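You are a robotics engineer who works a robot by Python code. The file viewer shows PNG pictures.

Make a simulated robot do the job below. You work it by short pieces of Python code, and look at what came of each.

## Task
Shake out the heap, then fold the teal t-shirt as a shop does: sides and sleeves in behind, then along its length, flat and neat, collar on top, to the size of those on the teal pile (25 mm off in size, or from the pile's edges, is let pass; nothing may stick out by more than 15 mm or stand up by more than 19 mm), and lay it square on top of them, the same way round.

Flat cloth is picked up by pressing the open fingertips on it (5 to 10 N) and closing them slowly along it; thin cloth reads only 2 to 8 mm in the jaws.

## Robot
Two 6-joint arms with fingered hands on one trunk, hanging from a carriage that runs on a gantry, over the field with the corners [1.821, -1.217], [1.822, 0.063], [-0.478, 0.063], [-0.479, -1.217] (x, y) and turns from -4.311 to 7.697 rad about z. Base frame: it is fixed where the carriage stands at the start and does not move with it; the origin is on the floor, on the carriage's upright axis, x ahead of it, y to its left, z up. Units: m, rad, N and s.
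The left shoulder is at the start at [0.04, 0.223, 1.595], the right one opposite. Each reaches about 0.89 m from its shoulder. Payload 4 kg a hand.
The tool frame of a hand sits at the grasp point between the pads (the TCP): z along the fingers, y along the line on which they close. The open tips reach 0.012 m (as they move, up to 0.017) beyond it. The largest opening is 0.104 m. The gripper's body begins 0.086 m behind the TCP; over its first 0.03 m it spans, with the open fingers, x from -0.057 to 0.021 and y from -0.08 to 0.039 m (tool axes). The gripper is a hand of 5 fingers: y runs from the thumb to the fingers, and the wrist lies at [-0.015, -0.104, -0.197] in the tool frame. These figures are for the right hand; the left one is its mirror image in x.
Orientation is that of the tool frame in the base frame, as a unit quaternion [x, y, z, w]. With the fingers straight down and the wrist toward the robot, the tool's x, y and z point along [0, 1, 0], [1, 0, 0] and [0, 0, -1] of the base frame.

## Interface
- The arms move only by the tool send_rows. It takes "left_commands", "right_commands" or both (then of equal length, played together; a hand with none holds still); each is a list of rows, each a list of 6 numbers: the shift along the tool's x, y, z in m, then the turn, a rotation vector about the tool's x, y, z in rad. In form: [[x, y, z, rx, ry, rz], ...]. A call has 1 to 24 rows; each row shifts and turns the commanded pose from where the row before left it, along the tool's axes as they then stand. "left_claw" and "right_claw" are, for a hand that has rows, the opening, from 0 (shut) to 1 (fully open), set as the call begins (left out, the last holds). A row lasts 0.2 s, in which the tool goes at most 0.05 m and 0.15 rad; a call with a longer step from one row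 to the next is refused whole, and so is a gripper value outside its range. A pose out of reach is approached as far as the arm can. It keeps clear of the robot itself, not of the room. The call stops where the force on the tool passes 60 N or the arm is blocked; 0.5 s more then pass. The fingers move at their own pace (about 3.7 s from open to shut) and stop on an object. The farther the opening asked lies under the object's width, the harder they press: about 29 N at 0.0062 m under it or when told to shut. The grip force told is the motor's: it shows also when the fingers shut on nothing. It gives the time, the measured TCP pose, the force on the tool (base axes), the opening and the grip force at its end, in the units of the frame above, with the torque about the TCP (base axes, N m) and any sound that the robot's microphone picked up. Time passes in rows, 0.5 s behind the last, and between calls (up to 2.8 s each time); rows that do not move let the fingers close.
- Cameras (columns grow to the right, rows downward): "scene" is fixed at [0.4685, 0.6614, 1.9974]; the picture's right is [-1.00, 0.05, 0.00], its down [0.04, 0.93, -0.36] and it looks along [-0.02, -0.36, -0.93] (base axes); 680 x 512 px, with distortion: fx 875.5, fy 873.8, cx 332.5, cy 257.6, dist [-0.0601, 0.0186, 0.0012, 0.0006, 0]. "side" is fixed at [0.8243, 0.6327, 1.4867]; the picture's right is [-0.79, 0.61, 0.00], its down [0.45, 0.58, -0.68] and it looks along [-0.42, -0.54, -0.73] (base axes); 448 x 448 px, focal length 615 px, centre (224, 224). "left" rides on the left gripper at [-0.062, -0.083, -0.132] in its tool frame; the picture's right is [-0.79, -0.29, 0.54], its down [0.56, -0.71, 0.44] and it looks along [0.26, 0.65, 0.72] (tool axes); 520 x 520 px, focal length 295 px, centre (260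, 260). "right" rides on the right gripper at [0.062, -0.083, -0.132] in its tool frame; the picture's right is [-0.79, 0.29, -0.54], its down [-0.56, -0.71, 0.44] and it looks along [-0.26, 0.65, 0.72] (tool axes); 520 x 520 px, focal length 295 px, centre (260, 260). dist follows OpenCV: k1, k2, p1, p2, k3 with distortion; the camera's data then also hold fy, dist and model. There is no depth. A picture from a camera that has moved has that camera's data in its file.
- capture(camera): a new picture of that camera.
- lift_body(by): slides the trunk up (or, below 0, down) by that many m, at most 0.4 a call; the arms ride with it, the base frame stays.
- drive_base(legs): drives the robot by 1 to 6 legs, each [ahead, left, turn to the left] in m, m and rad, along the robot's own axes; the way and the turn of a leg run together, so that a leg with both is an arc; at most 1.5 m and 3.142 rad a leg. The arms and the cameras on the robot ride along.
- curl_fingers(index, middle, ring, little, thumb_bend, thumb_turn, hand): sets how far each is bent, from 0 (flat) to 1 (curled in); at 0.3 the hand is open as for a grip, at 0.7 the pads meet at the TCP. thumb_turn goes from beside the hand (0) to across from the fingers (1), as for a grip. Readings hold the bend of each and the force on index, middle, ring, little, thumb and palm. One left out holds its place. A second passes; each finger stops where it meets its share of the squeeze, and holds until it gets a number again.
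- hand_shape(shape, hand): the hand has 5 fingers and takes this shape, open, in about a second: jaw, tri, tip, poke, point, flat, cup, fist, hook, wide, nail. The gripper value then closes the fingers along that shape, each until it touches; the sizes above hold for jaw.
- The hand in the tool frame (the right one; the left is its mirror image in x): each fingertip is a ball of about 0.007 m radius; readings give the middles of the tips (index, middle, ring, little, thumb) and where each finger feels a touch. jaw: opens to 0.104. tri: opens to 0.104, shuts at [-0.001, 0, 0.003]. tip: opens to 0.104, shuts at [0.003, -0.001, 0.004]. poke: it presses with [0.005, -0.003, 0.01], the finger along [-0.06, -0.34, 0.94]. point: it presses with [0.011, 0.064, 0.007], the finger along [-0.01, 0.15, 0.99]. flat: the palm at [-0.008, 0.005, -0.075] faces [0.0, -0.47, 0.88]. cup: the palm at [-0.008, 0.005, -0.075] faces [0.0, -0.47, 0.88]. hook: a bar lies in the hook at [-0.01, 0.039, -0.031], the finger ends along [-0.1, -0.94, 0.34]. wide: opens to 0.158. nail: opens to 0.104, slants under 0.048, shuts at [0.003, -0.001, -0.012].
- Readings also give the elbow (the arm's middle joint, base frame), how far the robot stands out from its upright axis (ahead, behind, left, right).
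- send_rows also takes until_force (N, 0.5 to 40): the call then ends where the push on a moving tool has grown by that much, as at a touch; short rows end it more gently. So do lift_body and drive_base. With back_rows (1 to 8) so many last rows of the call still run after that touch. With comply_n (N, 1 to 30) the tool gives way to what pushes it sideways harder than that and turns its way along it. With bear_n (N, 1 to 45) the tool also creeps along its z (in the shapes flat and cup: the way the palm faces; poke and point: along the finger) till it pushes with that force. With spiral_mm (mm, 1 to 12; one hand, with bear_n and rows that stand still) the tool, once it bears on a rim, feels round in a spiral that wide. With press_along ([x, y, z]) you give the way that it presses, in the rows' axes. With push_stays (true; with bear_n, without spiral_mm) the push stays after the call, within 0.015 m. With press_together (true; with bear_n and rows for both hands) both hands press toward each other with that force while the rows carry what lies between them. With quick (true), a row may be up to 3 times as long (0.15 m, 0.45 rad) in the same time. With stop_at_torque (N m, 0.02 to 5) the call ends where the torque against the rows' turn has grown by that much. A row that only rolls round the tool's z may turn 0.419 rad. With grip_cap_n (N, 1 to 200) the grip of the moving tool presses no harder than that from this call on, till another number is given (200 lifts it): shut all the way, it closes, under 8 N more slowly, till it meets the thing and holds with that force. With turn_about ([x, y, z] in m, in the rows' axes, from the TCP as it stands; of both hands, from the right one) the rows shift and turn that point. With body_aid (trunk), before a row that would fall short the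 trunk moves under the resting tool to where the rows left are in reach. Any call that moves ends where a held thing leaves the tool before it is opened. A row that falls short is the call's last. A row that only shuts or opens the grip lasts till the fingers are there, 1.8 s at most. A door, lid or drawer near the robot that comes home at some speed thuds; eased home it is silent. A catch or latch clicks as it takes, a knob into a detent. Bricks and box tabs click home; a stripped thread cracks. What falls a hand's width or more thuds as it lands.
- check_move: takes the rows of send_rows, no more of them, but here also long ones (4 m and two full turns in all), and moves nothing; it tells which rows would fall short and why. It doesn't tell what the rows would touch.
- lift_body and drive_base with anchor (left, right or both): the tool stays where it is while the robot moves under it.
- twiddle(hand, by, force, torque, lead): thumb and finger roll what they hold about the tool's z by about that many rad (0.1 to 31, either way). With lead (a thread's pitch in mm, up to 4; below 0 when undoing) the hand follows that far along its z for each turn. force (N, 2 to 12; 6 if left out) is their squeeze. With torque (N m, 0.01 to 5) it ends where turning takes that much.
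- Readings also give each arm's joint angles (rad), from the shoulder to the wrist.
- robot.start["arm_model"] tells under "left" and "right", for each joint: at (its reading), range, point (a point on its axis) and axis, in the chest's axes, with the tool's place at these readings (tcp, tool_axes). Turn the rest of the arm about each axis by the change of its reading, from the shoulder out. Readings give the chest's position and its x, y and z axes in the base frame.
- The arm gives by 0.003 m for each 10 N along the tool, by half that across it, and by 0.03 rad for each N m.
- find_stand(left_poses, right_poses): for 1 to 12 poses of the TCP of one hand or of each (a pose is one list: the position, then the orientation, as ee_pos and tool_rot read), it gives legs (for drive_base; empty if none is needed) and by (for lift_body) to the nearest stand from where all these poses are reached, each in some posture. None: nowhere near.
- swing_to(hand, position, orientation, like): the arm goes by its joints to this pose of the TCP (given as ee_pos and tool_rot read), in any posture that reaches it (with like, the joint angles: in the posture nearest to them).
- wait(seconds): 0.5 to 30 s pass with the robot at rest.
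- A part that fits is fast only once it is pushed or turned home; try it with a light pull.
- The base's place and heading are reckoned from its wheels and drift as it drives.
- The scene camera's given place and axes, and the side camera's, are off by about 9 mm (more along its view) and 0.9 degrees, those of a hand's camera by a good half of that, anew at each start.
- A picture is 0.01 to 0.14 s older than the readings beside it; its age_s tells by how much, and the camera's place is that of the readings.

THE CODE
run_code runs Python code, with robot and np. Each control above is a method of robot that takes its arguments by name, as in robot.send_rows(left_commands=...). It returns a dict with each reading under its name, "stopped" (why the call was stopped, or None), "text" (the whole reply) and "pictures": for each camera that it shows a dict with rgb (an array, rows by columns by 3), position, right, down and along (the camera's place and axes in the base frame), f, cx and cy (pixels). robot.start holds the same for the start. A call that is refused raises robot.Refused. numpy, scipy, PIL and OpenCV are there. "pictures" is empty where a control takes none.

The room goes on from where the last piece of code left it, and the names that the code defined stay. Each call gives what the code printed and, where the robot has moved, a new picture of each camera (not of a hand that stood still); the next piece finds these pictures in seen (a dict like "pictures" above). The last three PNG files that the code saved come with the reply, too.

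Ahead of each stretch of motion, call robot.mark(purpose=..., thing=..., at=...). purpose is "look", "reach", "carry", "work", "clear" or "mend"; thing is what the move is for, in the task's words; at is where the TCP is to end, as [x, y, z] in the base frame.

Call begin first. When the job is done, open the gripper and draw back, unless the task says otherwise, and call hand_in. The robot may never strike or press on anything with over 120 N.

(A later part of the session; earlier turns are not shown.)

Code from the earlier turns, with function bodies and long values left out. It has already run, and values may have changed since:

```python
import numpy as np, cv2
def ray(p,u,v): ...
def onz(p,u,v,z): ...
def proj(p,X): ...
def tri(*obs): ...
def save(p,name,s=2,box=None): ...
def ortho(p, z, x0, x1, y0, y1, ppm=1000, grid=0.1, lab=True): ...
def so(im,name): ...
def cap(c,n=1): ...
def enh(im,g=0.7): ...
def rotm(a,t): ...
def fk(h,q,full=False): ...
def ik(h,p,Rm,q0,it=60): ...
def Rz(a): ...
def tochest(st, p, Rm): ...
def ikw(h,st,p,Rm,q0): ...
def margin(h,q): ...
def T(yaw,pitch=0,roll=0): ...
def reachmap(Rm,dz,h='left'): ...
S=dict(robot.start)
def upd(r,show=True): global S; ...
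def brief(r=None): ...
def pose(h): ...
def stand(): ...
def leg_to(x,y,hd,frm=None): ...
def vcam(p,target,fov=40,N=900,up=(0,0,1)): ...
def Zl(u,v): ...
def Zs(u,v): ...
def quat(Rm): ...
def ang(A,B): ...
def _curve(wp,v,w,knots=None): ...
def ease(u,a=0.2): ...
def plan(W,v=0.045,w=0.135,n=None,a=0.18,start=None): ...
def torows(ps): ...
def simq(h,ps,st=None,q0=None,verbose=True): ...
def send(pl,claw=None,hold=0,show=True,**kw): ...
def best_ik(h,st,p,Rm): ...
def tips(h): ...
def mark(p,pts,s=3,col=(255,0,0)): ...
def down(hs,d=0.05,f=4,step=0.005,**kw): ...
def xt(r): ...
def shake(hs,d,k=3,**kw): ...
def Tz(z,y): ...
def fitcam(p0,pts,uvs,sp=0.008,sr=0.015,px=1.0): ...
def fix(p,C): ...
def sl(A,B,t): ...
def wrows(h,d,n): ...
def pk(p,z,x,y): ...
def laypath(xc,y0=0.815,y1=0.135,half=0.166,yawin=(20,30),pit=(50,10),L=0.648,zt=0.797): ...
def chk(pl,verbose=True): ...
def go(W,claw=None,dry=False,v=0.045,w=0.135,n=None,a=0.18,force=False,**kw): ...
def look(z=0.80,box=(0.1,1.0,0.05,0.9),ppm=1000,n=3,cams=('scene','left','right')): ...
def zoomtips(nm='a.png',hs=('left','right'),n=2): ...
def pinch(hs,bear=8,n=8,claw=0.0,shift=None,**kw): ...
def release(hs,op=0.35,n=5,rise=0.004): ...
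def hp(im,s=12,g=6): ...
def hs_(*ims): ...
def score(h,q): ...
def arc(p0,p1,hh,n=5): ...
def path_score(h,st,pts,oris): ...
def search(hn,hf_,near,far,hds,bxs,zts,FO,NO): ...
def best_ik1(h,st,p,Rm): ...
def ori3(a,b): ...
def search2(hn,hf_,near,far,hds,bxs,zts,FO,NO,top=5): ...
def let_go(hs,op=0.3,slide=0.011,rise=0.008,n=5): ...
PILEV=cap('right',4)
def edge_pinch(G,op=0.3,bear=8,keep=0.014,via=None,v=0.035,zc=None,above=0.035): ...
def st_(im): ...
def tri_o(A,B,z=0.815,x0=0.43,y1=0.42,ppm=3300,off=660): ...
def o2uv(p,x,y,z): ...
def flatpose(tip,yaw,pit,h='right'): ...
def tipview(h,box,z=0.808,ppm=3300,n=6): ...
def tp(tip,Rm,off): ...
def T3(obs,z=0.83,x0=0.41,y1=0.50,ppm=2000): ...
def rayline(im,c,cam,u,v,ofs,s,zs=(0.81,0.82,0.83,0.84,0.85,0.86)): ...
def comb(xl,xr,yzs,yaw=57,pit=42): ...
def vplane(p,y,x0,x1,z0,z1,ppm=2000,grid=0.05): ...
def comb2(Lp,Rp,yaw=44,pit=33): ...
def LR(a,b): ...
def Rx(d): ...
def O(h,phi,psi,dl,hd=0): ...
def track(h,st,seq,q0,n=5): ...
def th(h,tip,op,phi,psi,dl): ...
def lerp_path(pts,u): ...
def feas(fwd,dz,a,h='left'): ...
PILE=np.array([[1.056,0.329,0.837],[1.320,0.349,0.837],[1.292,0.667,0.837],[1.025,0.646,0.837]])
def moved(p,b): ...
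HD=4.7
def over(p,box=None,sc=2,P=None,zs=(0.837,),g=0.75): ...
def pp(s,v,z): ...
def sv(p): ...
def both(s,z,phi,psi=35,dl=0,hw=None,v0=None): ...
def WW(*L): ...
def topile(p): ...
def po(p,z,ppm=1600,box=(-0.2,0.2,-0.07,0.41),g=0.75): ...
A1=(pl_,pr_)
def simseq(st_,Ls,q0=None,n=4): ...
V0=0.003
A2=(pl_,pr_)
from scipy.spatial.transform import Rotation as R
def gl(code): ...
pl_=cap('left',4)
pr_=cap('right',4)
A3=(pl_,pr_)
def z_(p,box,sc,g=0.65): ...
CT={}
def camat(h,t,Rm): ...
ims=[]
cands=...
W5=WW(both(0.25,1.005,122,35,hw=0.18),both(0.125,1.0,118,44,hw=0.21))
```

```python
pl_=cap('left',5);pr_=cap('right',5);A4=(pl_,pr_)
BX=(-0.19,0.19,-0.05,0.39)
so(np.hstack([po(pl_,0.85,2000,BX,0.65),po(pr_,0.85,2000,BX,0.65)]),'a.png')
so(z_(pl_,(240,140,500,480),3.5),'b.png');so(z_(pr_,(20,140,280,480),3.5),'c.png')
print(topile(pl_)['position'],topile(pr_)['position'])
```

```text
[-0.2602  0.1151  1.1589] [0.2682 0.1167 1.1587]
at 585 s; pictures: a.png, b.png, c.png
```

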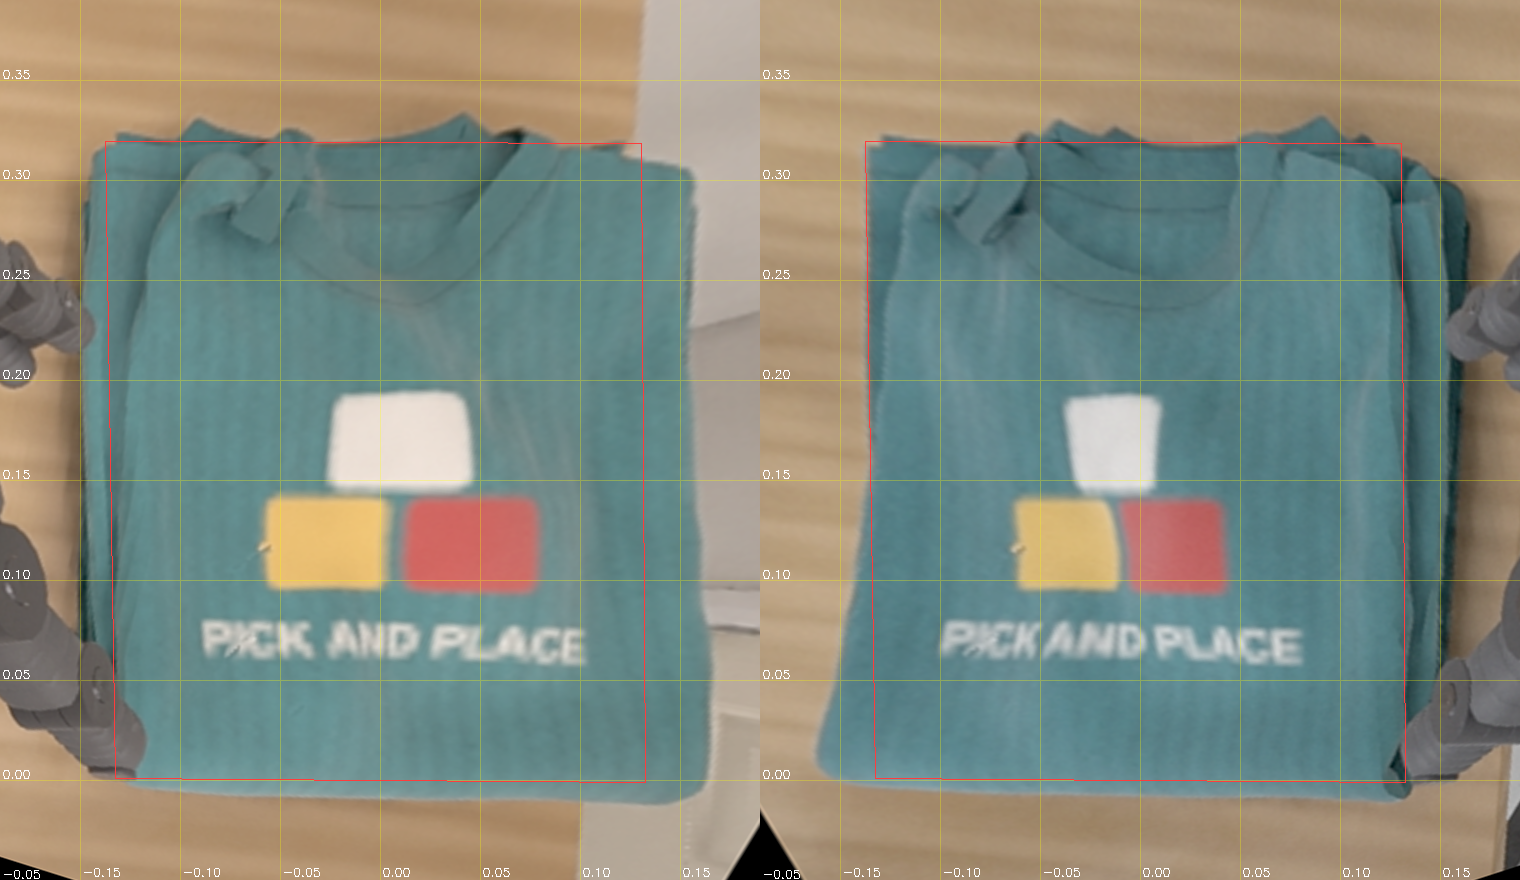

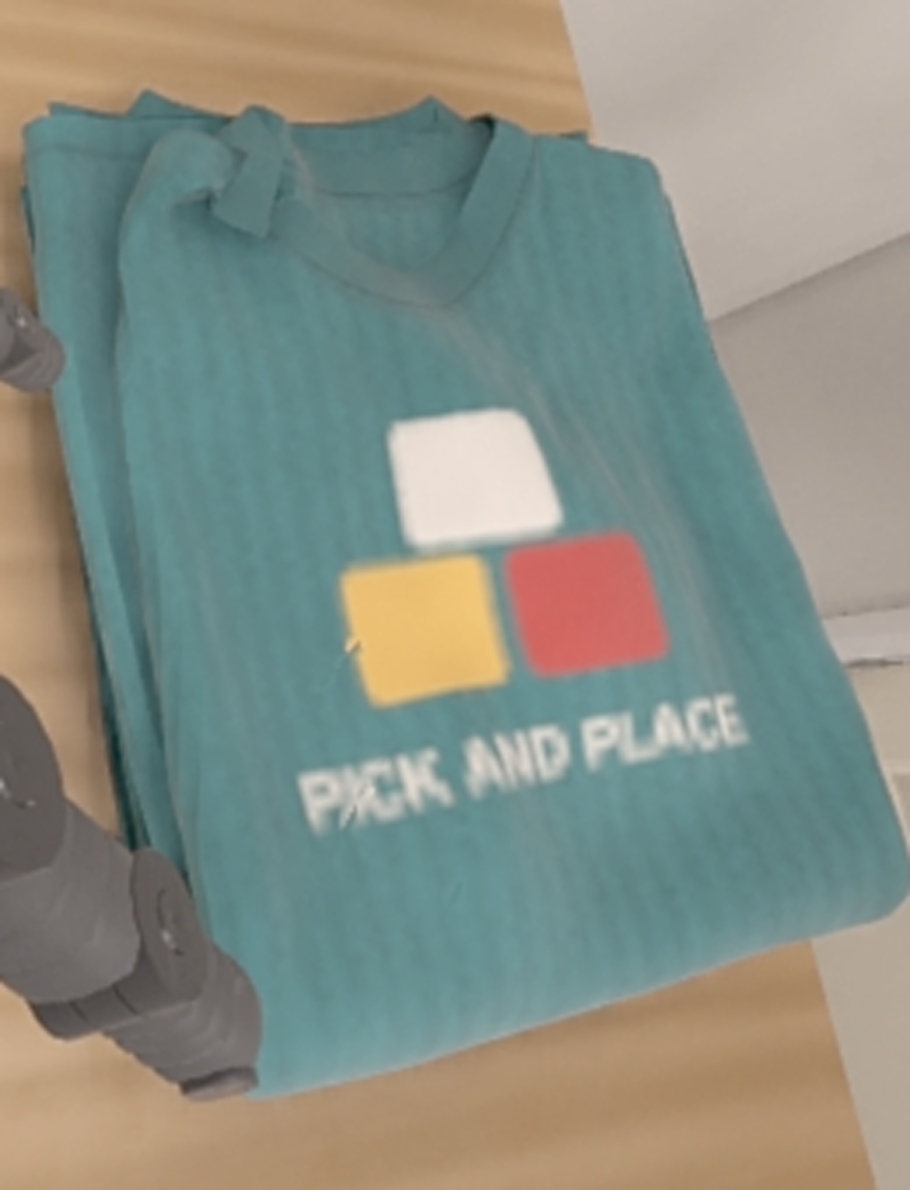

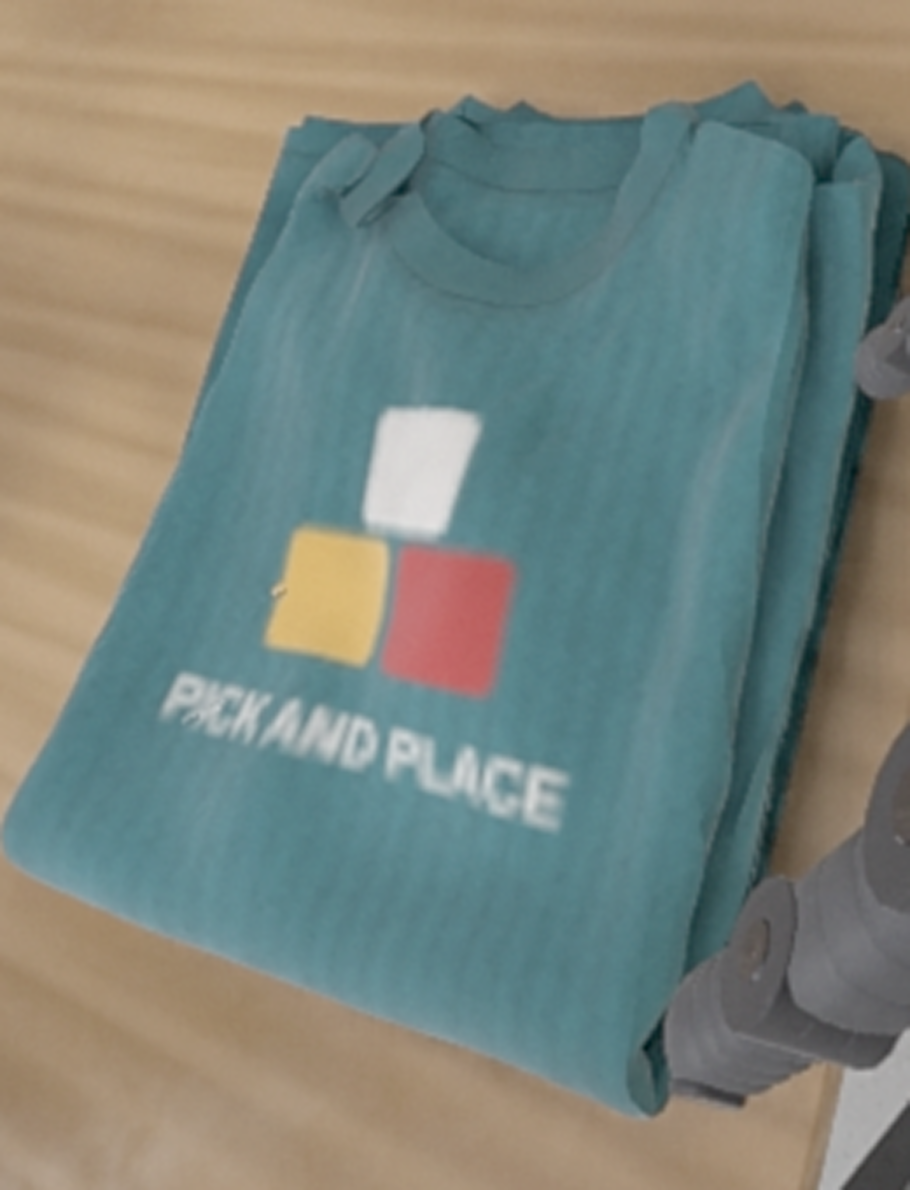

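```python
VW={'1l':A1[0],'1r':A1[1],'2l':A2[0],'2r':A2[1],'3l':A3[0],'3r':A3[1],'4l':A4[0],'4r':A4[1]}
OB={'tab':{'1l':(345,112),'1r':(444,32),'2l':(479,50),'3l':(359,225),'3r':(414,157),'4l':(391,106),'4r':(340,76)},
'nL':{'1l':(188,164),'1r':(217,185),'2l':(231,162),'2r':(140,193),'3r':(205,318),'4l':(282,166),'4r':(154,167)},
'nR':{'1l':(297,180),'1r':(324,165),'2l':(376,187),'2r':(283,166),'3l':(310,314),'4l':(364,168),'4r':(235,163)},
'lL':{'2l':(238,156),'2r':(164,181),'3r':(221,311),'4r':(169,169)},
'hemL':{'3r':(158,341),'4l':(254,169),'4r':(107,173)},
'tag':{'4l':(340,324),'4r':(99,309)},
'colZ':{'3l':(237,411),'3r':(183,396),'4l':(316,208),'4r':(123,205)},
'sign':{'3l':(285,108),'3r':(143,154),'4r':(138,4)}}
def sheet(OB,r=10,sc=7):
    rows=[]
    for k,o in OB.items():
        row=[]
        for vn in VW:
            if vn in o:
                u,v=o[vn];M=np.array([[sc,0,(r-u)*sc],[0,sc,(r-v)*sc]],float)
                im=cv2.warpAffine(enh(VW[vn]['rgb'],0.65),M,(2*r*sc,2*r*sc),flags=cv2.INTER_CUBIC)
                cv2.circle(im,(r*sc,r*sc),2,(255,0,0),-1);cv2.putText(im,k+' '+vn,(2,12),0,0.4,(255,255,0),1)
            else: im=np.zeros((2*r*sc,2*r*sc,3),np.uint8)
            row.append(im)
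        rows.append(np.hstack(row))
    return np.vstack(rows)
so(sheet(OB),'a.png')
```

```text
at 585 s; pictures: a.png
```

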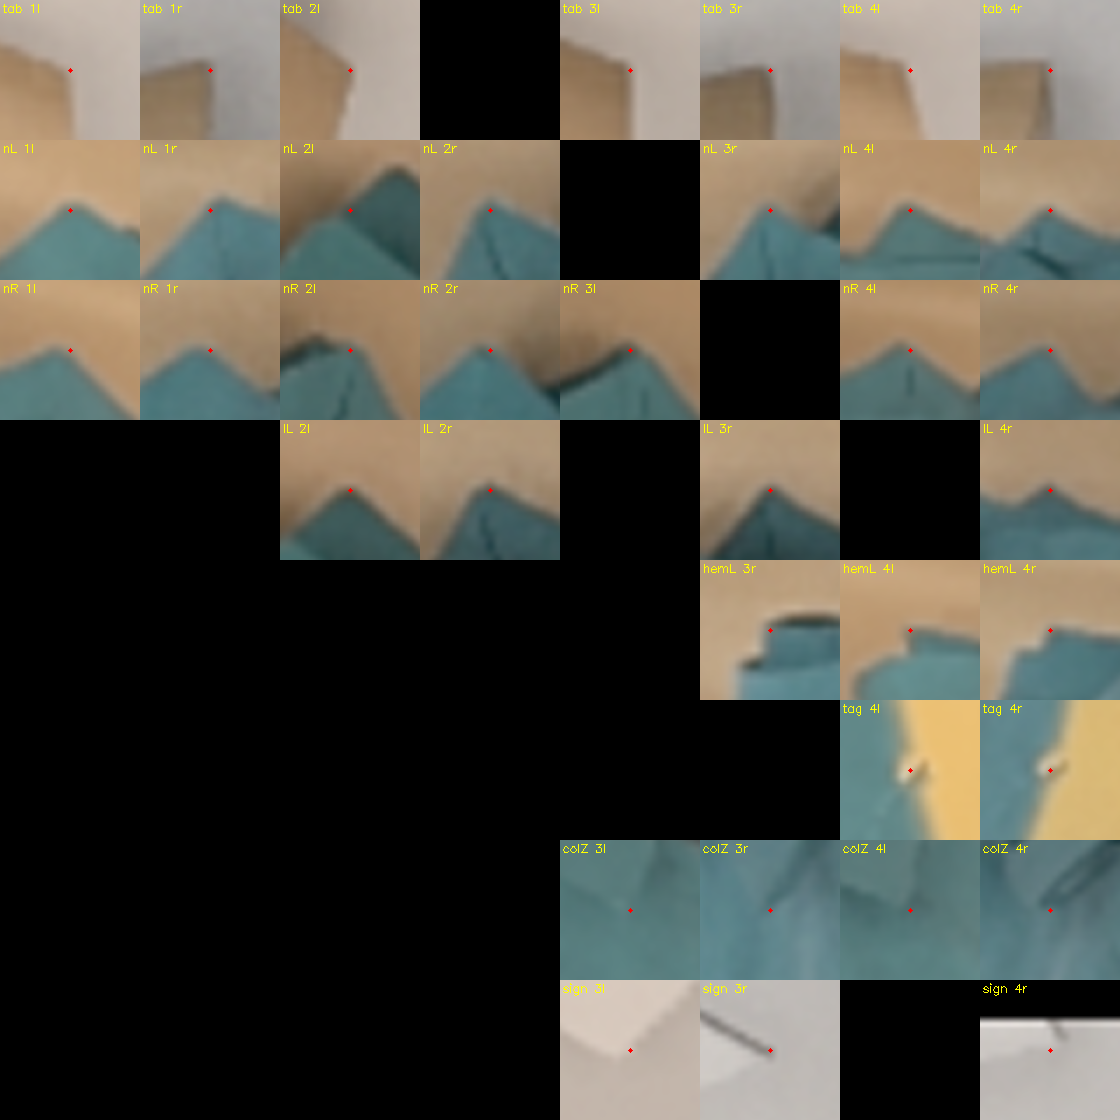

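```python
from scipy.optimize import least_squares
OB={'tab':{'1l':(345,111.7),'1r':(444.1,30.5),'2l':(479.3,49.6),'3l':(359.1,224.1),'3r':(413.7,156.3),'4l':(389.9,104.9),'4r':(339.1,74.6)},
'nL':{'1l':(188.4,162.6),'1r':(218.3,182.9),'2l':(229.7,162.6),'2r':(139.7,191.1),'3r':(204.4,316.7),'4l':(281.4,164.9),'4r':(153.4,166.4)},
'nR':{'1l':(295.6,179.4),'1r':(322.4,164.1),'2l':(376.3,186.1),'2r':(282.1,165),'3l':(310.9,313.1),'4l':(362.6,166.9),'4r':(234.3,162.1)},
'lL':{'2l':(238,155.3),'2r':(163.6,179.9),'3r':(220.9,310),'4r':(169,168.3)},
'hemL':{'3r':(157.1,340.1),'4l':(253.4,168.9),'4r':(106.6,172.6)},
'tag':{'4l':(339.9,324),'4r':(98.7,308.7)},
'colZ':{'3l':(237,411.7),'3r':(182.4,396),'4l':(315.3,207.7),'4r':(121.6,204.7)},
'sign':{'3l':(283.6,109.1),'3r':(143.6,154.9),'4r':(140.4,2.6)}}
def corr(p,c):
    A=np.stack([p['right'],p['down'],p['along']],1);A2_=A@R.from_rotvec(c[3:6]).as_matrix()
    q=dict(p);q.update(position=np.array(p['position'])+A@c[:3],right=A2_[:,0],down=A2_[:,1],along=A2_[:,2]);return q
keys=list(OB)
def cams(x):
    out={}
    for vn,p in VW.items():
        q=corr(p,x[0:6] if vn[1]=='l' else x[6:12])
        if vn[0]=='1':q['position']=q['position']+[x[12],x[13],0]
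        out[vn]=q
    return out
def resid(x):
    C=cams(x);X=x[14:].reshape(-1,3);r=[]
    for k,Xk in zip(keys,X):
        for vn,uv in OB[k].items():r+=list((proj(C[vn],Xk)[0]-uv)/0.7)
    sg=np.r_[[0.0035]*3,[0.006]*3]
    return np.r_[r,x[:6]/sg,x[6:12]/sg,x[12:14]/0.003,(X[0,2]-0.801)/0.001]
x0=np.r_[np.zeros(14),np.concatenate([tri(*[(VW[vn],*uv) for vn,uv in OB[k].items()])[0] for k in keys])]
print('before',np.sqrt(np.mean(resid(x0)[:-15]**2))*0.7,[ (k,sv(X).round(3).tolist()) for k,X in zip(keys,x0[14:].reshape(-1,3))])
sol=least_squares(resid,x0,x_scale=0.003,loss='soft_l1');x=sol.x
print('after',np.sqrt(np.mean(resid(x)[:-15]**2))*0.7,x[:14].round(4))
for k,X in zip(keys,x[14:].reshape(-1,3)):print(k,sv(X).round(4))
CC={'left':x[0:6].copy(),'right':x[6:12].copy()}
cov=np.linalg.inv(sol.jac.T@sol.jac);print(np.sqrt(np.diag(cov))[14:].reshape(-1,3).round(4))
```

```text
before 0.8999422427098429 [('tab', [0.517, 0.206, 0.797]), ('nL', [0.352, -0.073, 0.818]), ('nR', [0.355, 0.073, 0.818]), ('lL', [0.361, -0.059, 0.797]), ('hemL', [0.324, -0.131, 0.848]), ('tag', [0.116, -0.06, 0.852]), ('colZ', [0.261, -0.063, 0.864]), ('sign', [0.539, -0.062, 0.937])]
after 0.2809775623284589 [-0.0004  0.0016 -0.0044 -0.0026  0.0017  0.0042 -0.0026  0.001  -0.006  -0.0037  0.0001  0.0018 -0.0001  0.0002]
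tab [0.5135 0.206  0.8001]
nL [ 0.3499 -0.0743  0.8213]
nR [0.3519 0.0721 0.821 ]
lL [ 0.359  -0.0609  0.8009]
hemL [ 0.3201 -0.1323  0.8527]
tag [ 0.1119 -0.0619  0.8561]
colZ [ 0.2571 -0.0652  0.8676]
sign [ 0.537  -0.0635  0.9404]
[[0.0017 0.0018 0.0011]
 [0.0018 0.0014 0.0012]
 [0.0017 0.0014 0.0012]
 [0.0018 0.0014 0.0013]
 [0.0019 0.0015 0.0014]
 [0.0019 0.0016 0.0016]
 [0.0019 0.0014 0.0013]
 [0.0018 0.0017 0.0012]]
at 585 s; pictures: none, as the robot has not moved
```

```python
def ispic(o): return isinstance(o,dict) and 'rgb' in o and 'position' in o
found={}
def scan(n,o,d=0):
    if ispic(o): found[n]=o
    elif d<2 and isinstance(o,dict):
        for k,v in list(o.items())[:30]: scan(n+'.'+str(k),v,d+1)
    elif d<2 and isinstance(o,(list,tuple)) and len(o)<30:
        for k,v in enumerate(o): scan(n+'.'+str(k),v,d+1)
for n,o in list(globals().items()):
    if n not in('found','VW','CT','__builtins__'): scan(n,o)
seenid=set()
for n,p in found.items():
    if np.shape(p['rgb'])[0]!=520: continue
    key=tuple(np.round(p['position'],3))
    if key in seenid: continue
    seenid.add(key)
    uv=proj(p,PILE);dep=(PILE-p['position'])@np.array(p['along'])
    vis=((uv>0)&(uv<520)).all(1)&(dep>0)
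    if vis.any():print(n,np.round(p['position'],3),vis)
```

```text
seen.right [1.446 0.477 1.159] [ True  True  True  True]
seen.left [0.919 0.432 1.159] [ True  True  True  True]
p [1.371 0.7   1.133] [False False  True  True]
lf [0.186 0.299 1.206] [ True  True  True  True]
q [1.354 0.509 1.165] [ True  True  True  True]
R1 [0.572 0.313 1.163] [False False  True  True]
A1.0 [1.033 0.489 1.128] [False  True  True  True]
A1.1 [1.327 0.513 1.128] [ True False  True  True]
A2.0 [1.019 0.652 1.032] [False  True  True  True]
A2.1 [1.311 0.677 1.032] [ True False  True  True]
A3.0 [0.955 0.665 1.134] [False False  True  True]
A6.left [0.289 0.258 1.484] [ True  True  True  True]
A7.left [0.379 0.425 1.451] [ True  True  True  True]
A8.left [0.473 0.358 1.454] [ True  True  True  True]
C1.left [0.37  0.026 0.939] [False False False  True]
C2.right [0.827 0.118 1.124] [ True False False  True]
D1.left [0.219 0.21  0.953] [ True  True  True  True]
C4.right [0.867 0.318 1.142] [False False False  True]
C5.right [0.895 0.43  1.033] [False False False  True]
C6.left [0.217 0.39  1.304] [ True  True  True  True]
F0.right [1.032 0.272 1.126] [ True False  True  True]
F0b [1.031 0.272 1.275] [ True False  True  True]
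F1.left [0.253 0.362 1.006] [ True False  True  True]
F2.left [0.44  0.349 0.961] [False False  True  True]
F3.left [0.361 0.291 1.093] [ True  True  True  True]
PILEV [1.104 0.177 1.275] [ True  True  True  True]
F4 [0.265 0.257 0.964] [ True  True  True  True]
L_ [ 0.423 -0.006  0.786] [ True  True  True  True]
at 585 s; pictures: none, as the robot has not moved
```

```python
def cl(p,h): return corr(p,CC[h])
pv=cl(PILEV,'right')
print(topile(pv)['position'])
so(np.hstack([po(pv,0.837,2000,BX,0.65),po(pv,0.825,2000,BX,0.65)]),'a.png')
so(enh(PILEV['rgb'],0.7),'b.png')
so(np.hstack([po(cl(A1[0],'left'),0.83,2000,(-0.19,0.19,0.2,0.39),0.65),po(cl(A1[1],'right'),0.83,2000,(-0.19,0.19,0.2,0.39),0.65)]),'c.png')
```

```text
[-0.0987 -0.1606  1.2773]
at 585 s; pictures: a.png, b.png, c.png
```

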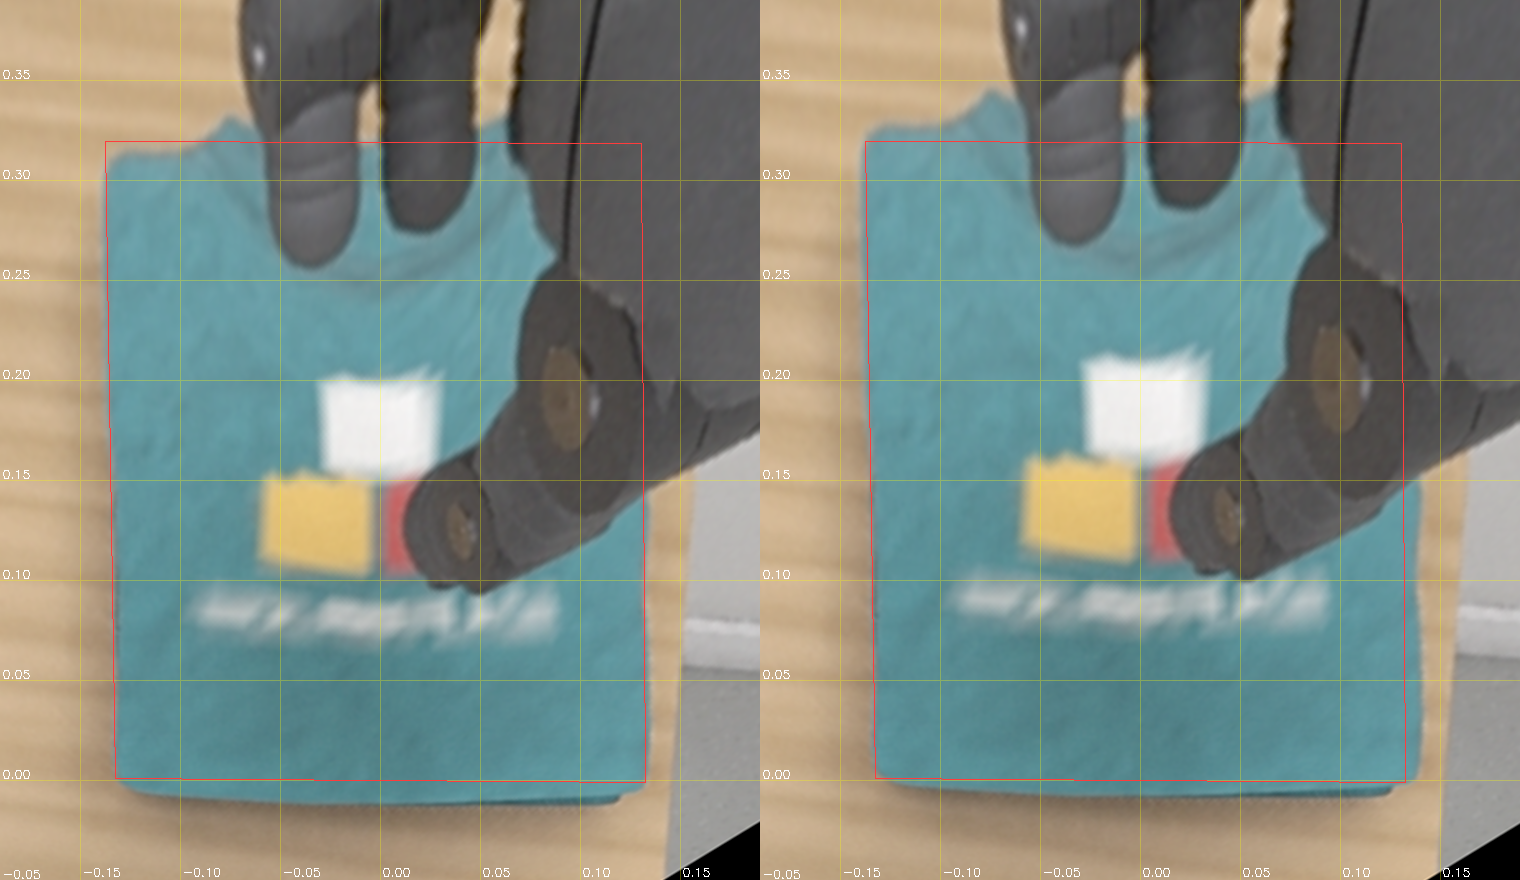

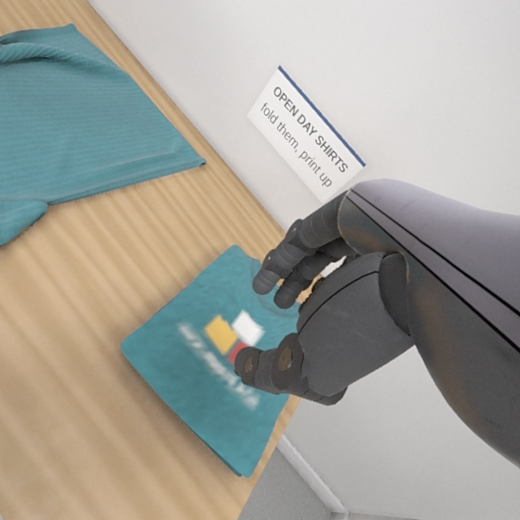

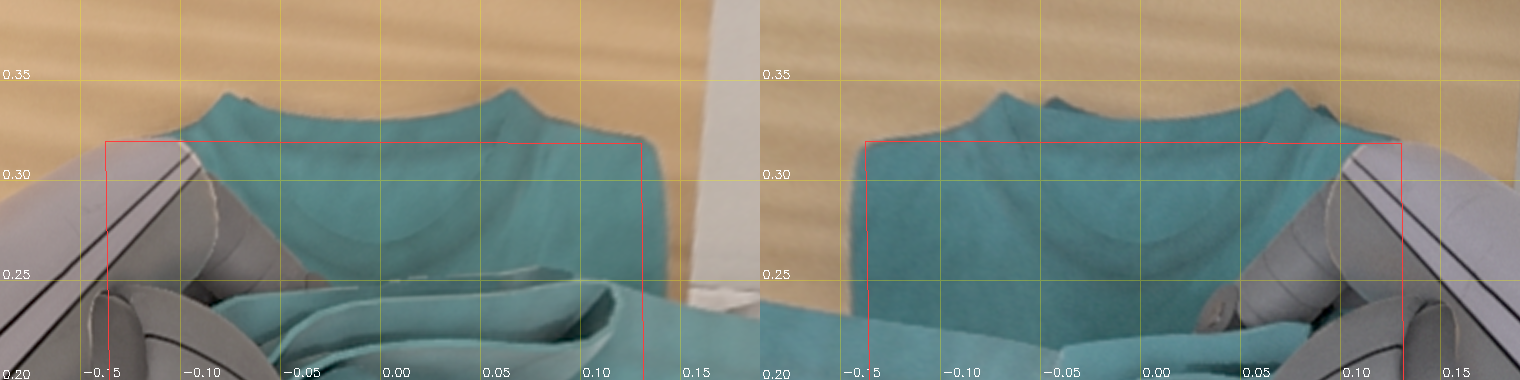

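```python
PILE=np.array([pp(-0.004,-0.134,0.837),pp(-0.004,0.136,0.837),pp(0.322,0.136,0.837),pp(0.322,-0.138,0.837)])
a4=(cl(A4[0],'left'),cl(A4[1],'right'))
def po2(p,z,ppm=2400,box=BX,g=0.6,grid=0.05):
    im=po(p,z,ppm,box,g)
    for v in(-0.074,0.072):cv2.circle(im,(int((v-box[0])*ppm),int((box[3]-0.351)*ppm)),3,(255,60,60),-1)
    return im
so(np.hstack([po2(a4[0],0.845,2000),po2(a4[1],0.845,2000)]),'a.png')
so(np.hstack([po2(a4[0],0.865,2000),po2(a4[1],0.865,2000)]),'b.png')
a2=(cl(A2[0],'left'),cl(A2[1],'right'));a3=(cl(A3[0],'left'),cl(A3[1],'right'))
so(np.hstack([po2(a3[0],0.845,2000,(-0.19,0.19,0.1,0.39)),po2(a3[1],0.845,2000,(-0.19,0.19,0.1,0.39))]),'c.png')
```

```text
at 585 s; pictures: a.png, b.png, c.png
```

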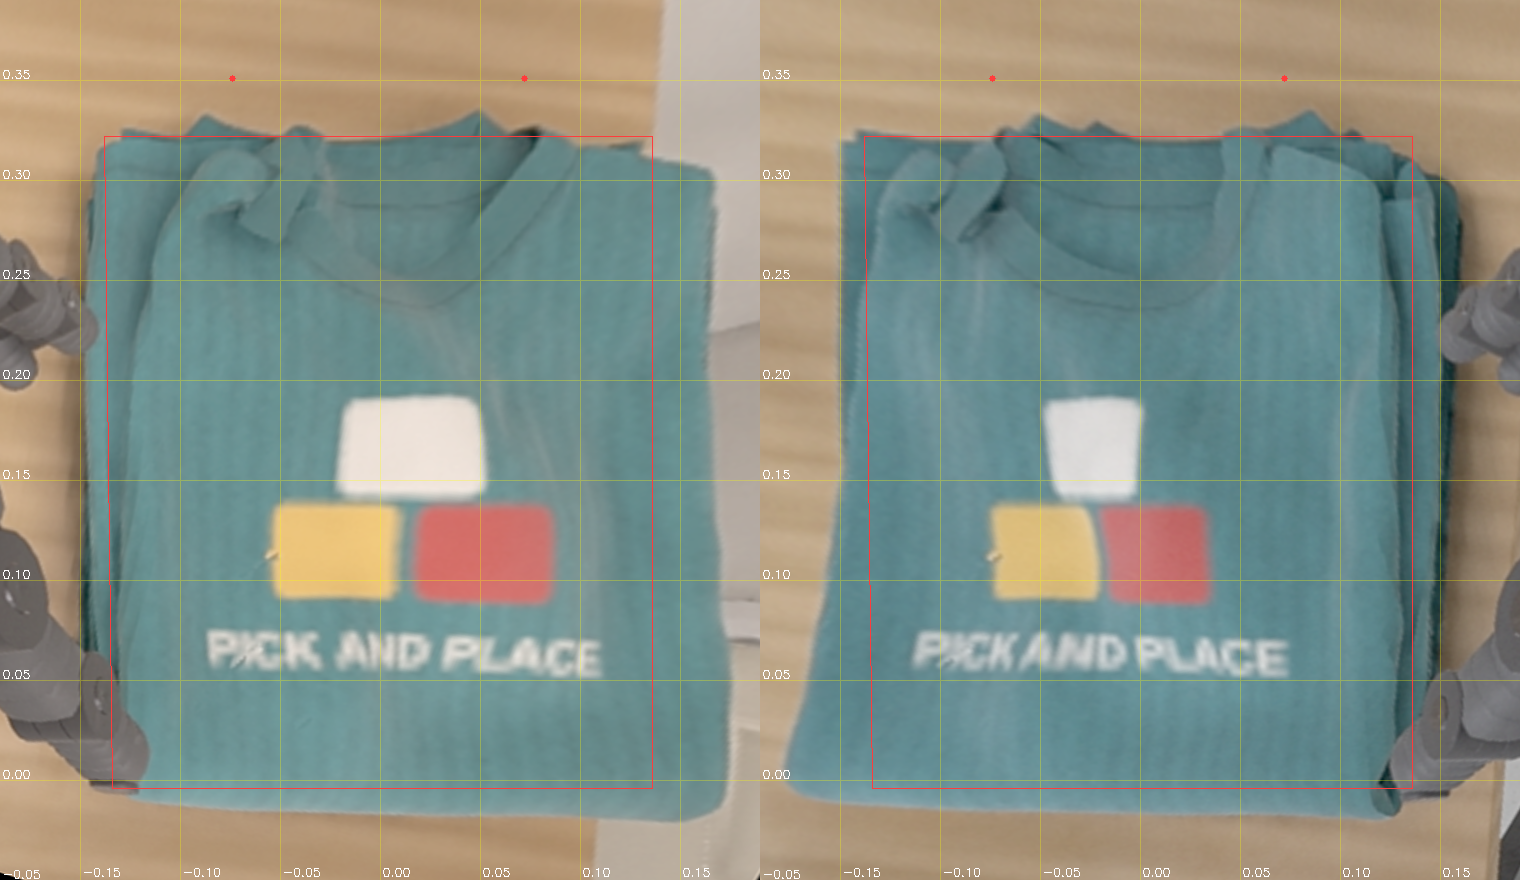

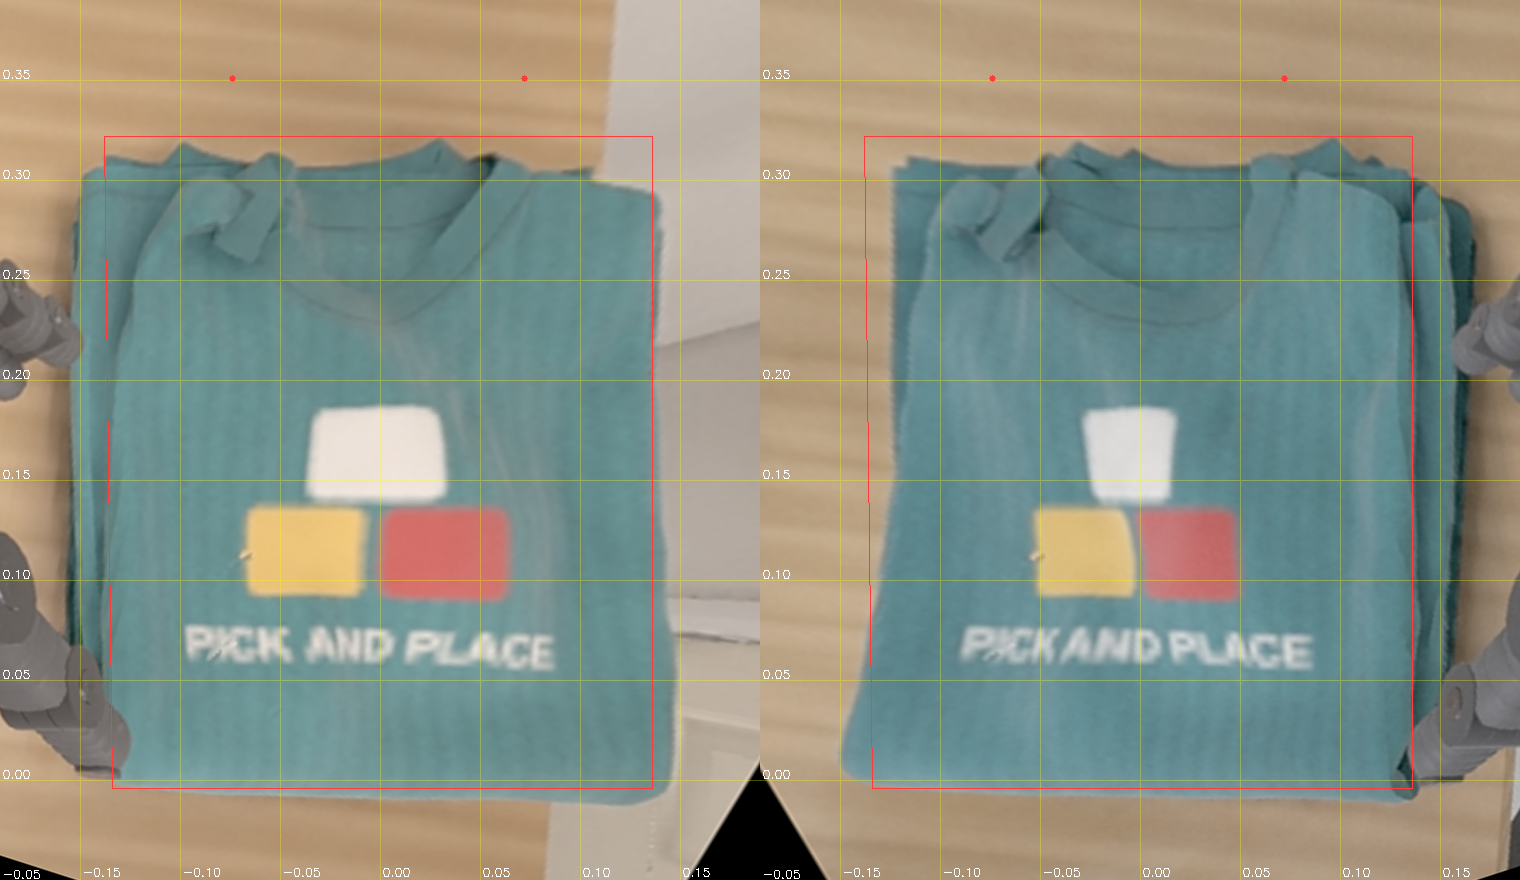

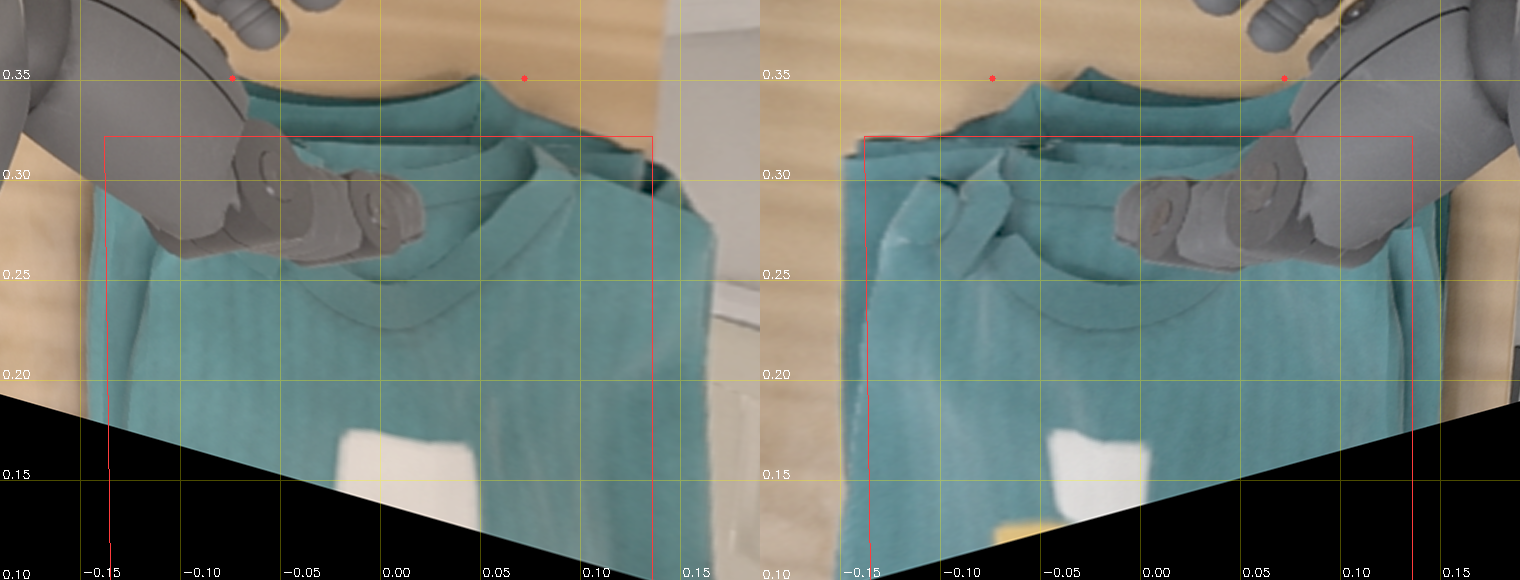

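```python
def OS(h,gam,pit,roll=0): return T(HD+gam,pit,roll) if h=='left' else T(180+HD-gam,pit,-roll)
st=stand()
for dzt in (0,-0.08,0.08):
  for pit in (35,45,55):
    out=[]
    for gam in (0,15,30):
        h='left';s_=(st[0],st[1],st[2],st[3]+dzt)
        sc,qs=path_score(h,s_,[pp(0.255,-0.17,0.91),pp(0.255,-0.11,0.875),pp(0.305,-0.13,0.885),pp(0.305,-0.18,0.9)],[OS(h,gam,pit)]*4)
        out.append((round(float(sc),2),None if qs is None else qs.round(2).tolist()))
    print(dzt,pit,out)
print(S['left_joint angles'],S['left_elbow'])
```

```text
0 35 [(-0.51, None), (0.28, [0.45, 0.28, 0.0, 1.39, 1.47, -1.47, -1.24]), (0.25, [0.29, 0.27, 0.0, 1.63, 1.33, -1.21, -1.04])]
0 45 [(-0.53, None), (0.33, [0.46, 0.31, 0.0, 1.27, 1.69, -1.43, -1.38]), (0.3, [0.26, 0.32, 0.0, 1.55, 1.6, -1.11, -1.22])]
0 55 [(-1.0, None), (-0.5, None), (0.34, [0.26, 0.35, 0.0, 1.42, 1.88, -1.1, -1.45])]
-0.08 35 [(0.23, [0.66, 0.28, 0.0, 1.31, 1.55, -1.76, -1.2]), (0.3, [0.48, 0.32, 0.0, 1.59, 1.49, -1.5, -1.02]), (0.25, [0.33, 0.31, 0.0, 1.81, 1.3, -1.27, -0.81])]
-0.08 45 [(0.21, [0.66, 0.31, 0.0, 1.18, 1.72, -1.73, -1.3]), (0.35, [0.46, 0.36, 0.0, 1.5, 1.7, -1.41, -1.14]), (0.32, [0.28, 0.37, 0.0, 1.76, 1.54, -1.12, -0.97])]
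-0.08 55 [(-0.51, None), (0.38, [0.45, 0.38, 0.0, 1.39, 1.91, -1.38, -1.29]), (0.37, [0.25, 0.4, 0.0, 1.67, 1.81, -1.03, -1.18])]
0.08 35 [(-1.0, None), (-0.51, None), (0.24, [0.3, 0.23, 0.0, 1.38, 1.4, -1.16, -1.3])]
0.08 45 [(-1.0, None), (-0.53, None), (0.29, [0.31, 0.27, 0.0, 1.25, 1.68, -1.14, -1.51])]
0.08 55 [(-1.0, None), (-1.0, None), (-0.51, None)]
[0.183, 0.475, 0.0, 2.173, 1.101, -1.721, 1.002] [0.822, 0.121, 1.0]
at 585 s; pictures: none, as the robot has not moved
```

```python
def thp(h,s,v,z,op,gam=22,pit=48):
    Rm=OS(h,gam,pit);return pp(s,v,z)-Rm@np.array([0,-(0.0065+0.052*op),0.003]),Rm
OP=0.45
W={'left':[thp('left',0.2,-0.20,0.95,OP,30,25),thp('left',0.25,-0.158,0.874,OP)],
   'right':[thp('right',0.21,0.205,0.955,OP,30,25),thp('right',0.26,0.165,0.884,OP)]}
pl=go(W,dry=True,v=0.03,w=0.13)
for h in pl:
    print(h,[ (sv(p+Rm@np.array([0.015 if h=='left' else -0.015,-0.104,-0.197]))).round(2).tolist() for p,Rm in pl[h][::3]])
```

```text
left rows 18 err 0.0002 margin 0.29 maxdq 0.20 q_end [ 0.36  0.26  0.    1.36  1.67 -1.26 -1.38]
right rows 18 err 0.0002 margin 0.32 maxdq 0.20 q_end [ 0.39  0.28  0.    1.33  1.69 -1.27 -1.37]
left [[0.09, -0.36, 1.16], [0.09, -0.36, 1.16], [0.09, -0.35, 1.15], [0.11, -0.35, 1.13], [0.13, -0.34, 1.11], [0.16, -0.35, 1.03], [0.19, -0.35, 0.95]]
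right [[0.09, 0.37, 1.16], [0.09, 0.37, 1.16], [0.1, 0.36, 1.15], [0.11, 0.35, 1.14], [0.14, 0.35, 1.12], [0.17, 0.36, 1.03], [0.2, 0.35, 0.96]]
at 585 s; pictures: scene, side
```

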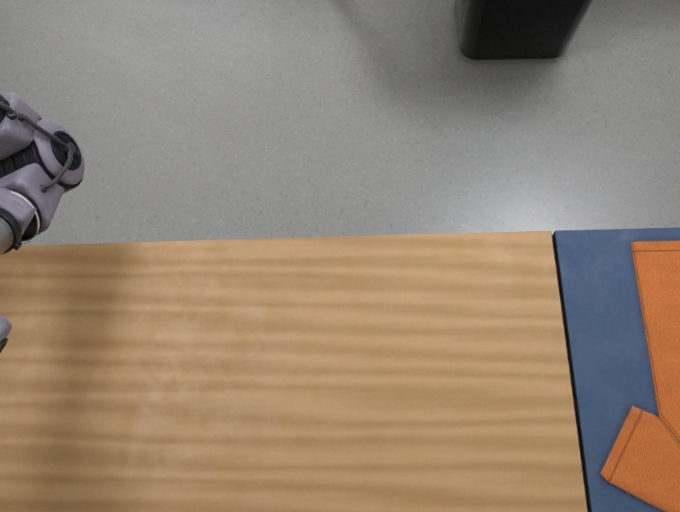

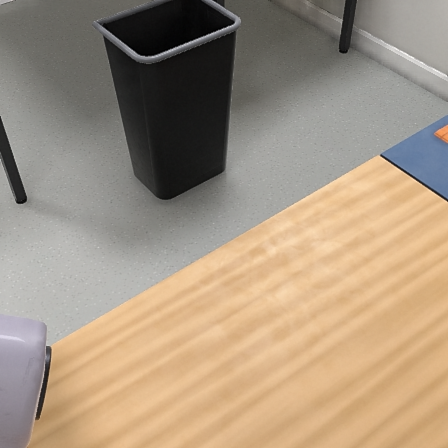

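```python
robot.mark(purpose='mend',thing='the teal t-shirt: top half too short, left shoulder bunched',at=pp(0.265,0,0.89).tolist())
r=go(W,claw={'left':OP,'right':OP},v=0.03,w=0.13)
for h in W:print(h,np.array([sv(t) for t in tips(h)]).round(3).tolist())
```

```text
left rows 18 err 0.0002 margin 0.29 maxdq 0.20 q_end [ 0.36  0.26  0.    1.36  1.67 -1.26 -1.38]
right rows 18 err 0.0002 margin 0.32 maxdq 0.20 q_end [ 0.39  0.28  0.    1.33  1.69 -1.27 -1.37]
  >> ["left joints allow a turn about the tool's z of: [1.396, -1.745]", "right joints allow a turn about the tool's z of: [2.094, -1.396]"]
t 589.0 stopped None base [1.211, 0.0249, 1.653] chest z 1.2953
  left [1.0251, 0.5833, 0.8977] F [-0.1, 0.2, 0.4] w 0.0466 ff 0.1 q [0.356, 0.264, 0.0, 1.365, 1.672, -1.258, -1.377]
  right [1.3135, 0.6176, 0.9092] F [1.0, -1.0, -2.8] w 0.0456 ff 0.1 q [0.398, 0.281, 0.0, 1.328, 1.695, -1.276, -1.375]
left [[0.258, -0.118, 0.917], [0.275, -0.124, 0.918], [0.292, -0.134, 0.921], [0.308, -0.15, 0.929], [0.25, -0.16, 0.872]]
right [[0.268, 0.123, 0.929], [0.285, 0.13, 0.929], [0.301, 0.139, 0.933], [0.318, 0.156, 0.94], [0.26, 0.165, 0.884]]
at 589 s; pictures: scene, right, left, side
```

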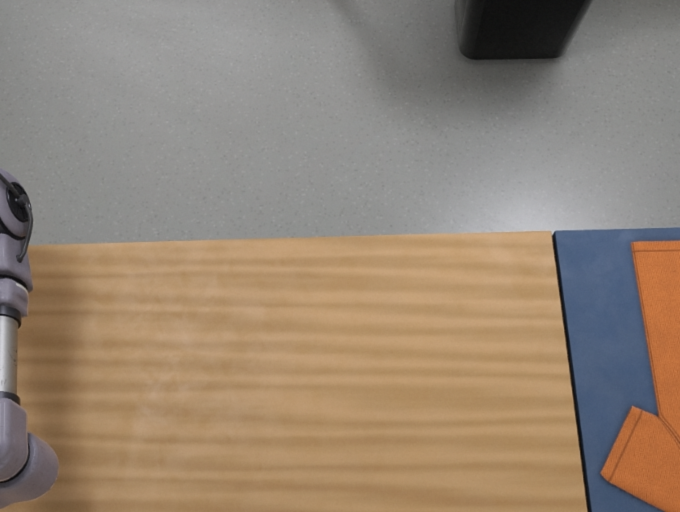

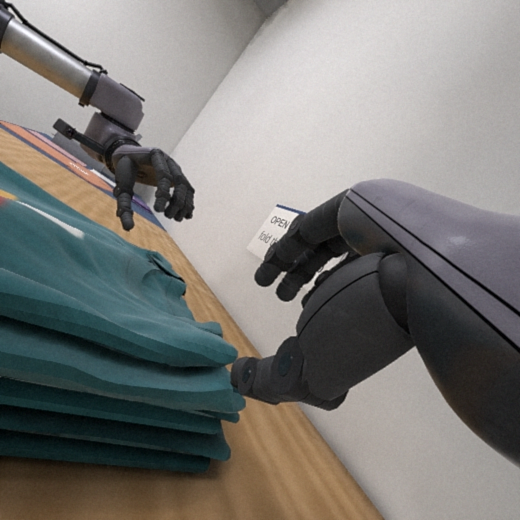

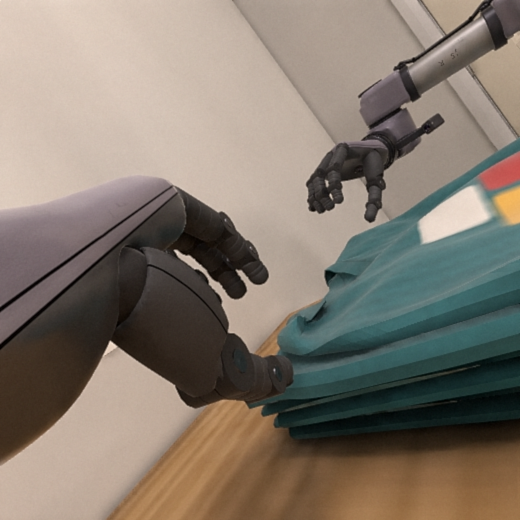

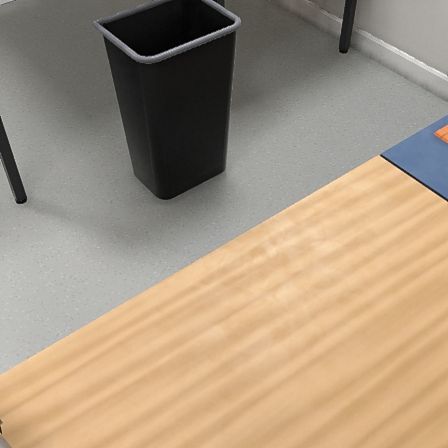

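```python
def capc(n=4): return cl(cap('left',n),'left'),cl(cap('right',n),'right')
def sidev(p,v,s0=0.1,s1=0.37,z0=0.795,z1=0.92,ppm=4500,g=0.55,marks=()):
    q=topile(p);Wd=int((s1-s0)*ppm);H=int((z1-z0)*ppm)
    Sg,Z=np.meshgrid(s0+(np.arange(Wd)+.5)/ppm,z1-(np.arange(H)+.5)/ppm);Pn=np.stack([np.full(Sg.size,v),Sg.ravel(),Z.ravel()],1)
    uv=proj(q,Pn);uv[(Pn-q['position'])@q['along']<0.02]=-1e4;uv=np.clip(uv,-1e4,1e4)
    im=cv2.remap(enh(p['rgb'],g),uv[:,0].reshape(H,Wd).astype(np.float32),uv[:,1].reshape(H,Wd).astype(np.float32),cv2.INTER_CUBIC).copy()
    for s in np.arange(np.ceil(s0/0.05-1e-6)*0.05,s1,0.05):
        u=int((s-s0)*ppm)
        for zz in np.arange(0.80,z1,0.01):cv2.circle(im,(u,int((z1-zz)*ppm)),2,(255,255,0),-1)
        cv2.putText(im,'%.2f'%s,(u+2,H-4),0,0.45,(255,255,255),1)
    for zz in np.arange(0.80,z1,0.01):cv2.putText(im,'%.2f'%zz,(4,int((z1-zz)*ppm)+4),0,0.45,(255,255,255),1)
    for s,z in marks:cv2.circle(im,(int((s-s0)*ppm),int((z1-z)*ppm)),int(0.007*ppm),(255,60,60),1)
    return im
a5=capc()
print([topile(p)['position'].round(3) for p in a5])
so(np.vstack([sidev(a5[0],-0.125),sidev(a5[0],-0.142)]),'a.png');so(np.vstack([sidev(a5[1],0.130),sidev(a5[1],0.148)]),'b.png')
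```

```text
[array([-0.266,  0.14 ,  0.925]), array([0.272, 0.148, 0.933])]
at 589 s; pictures: a.png, b.png
```

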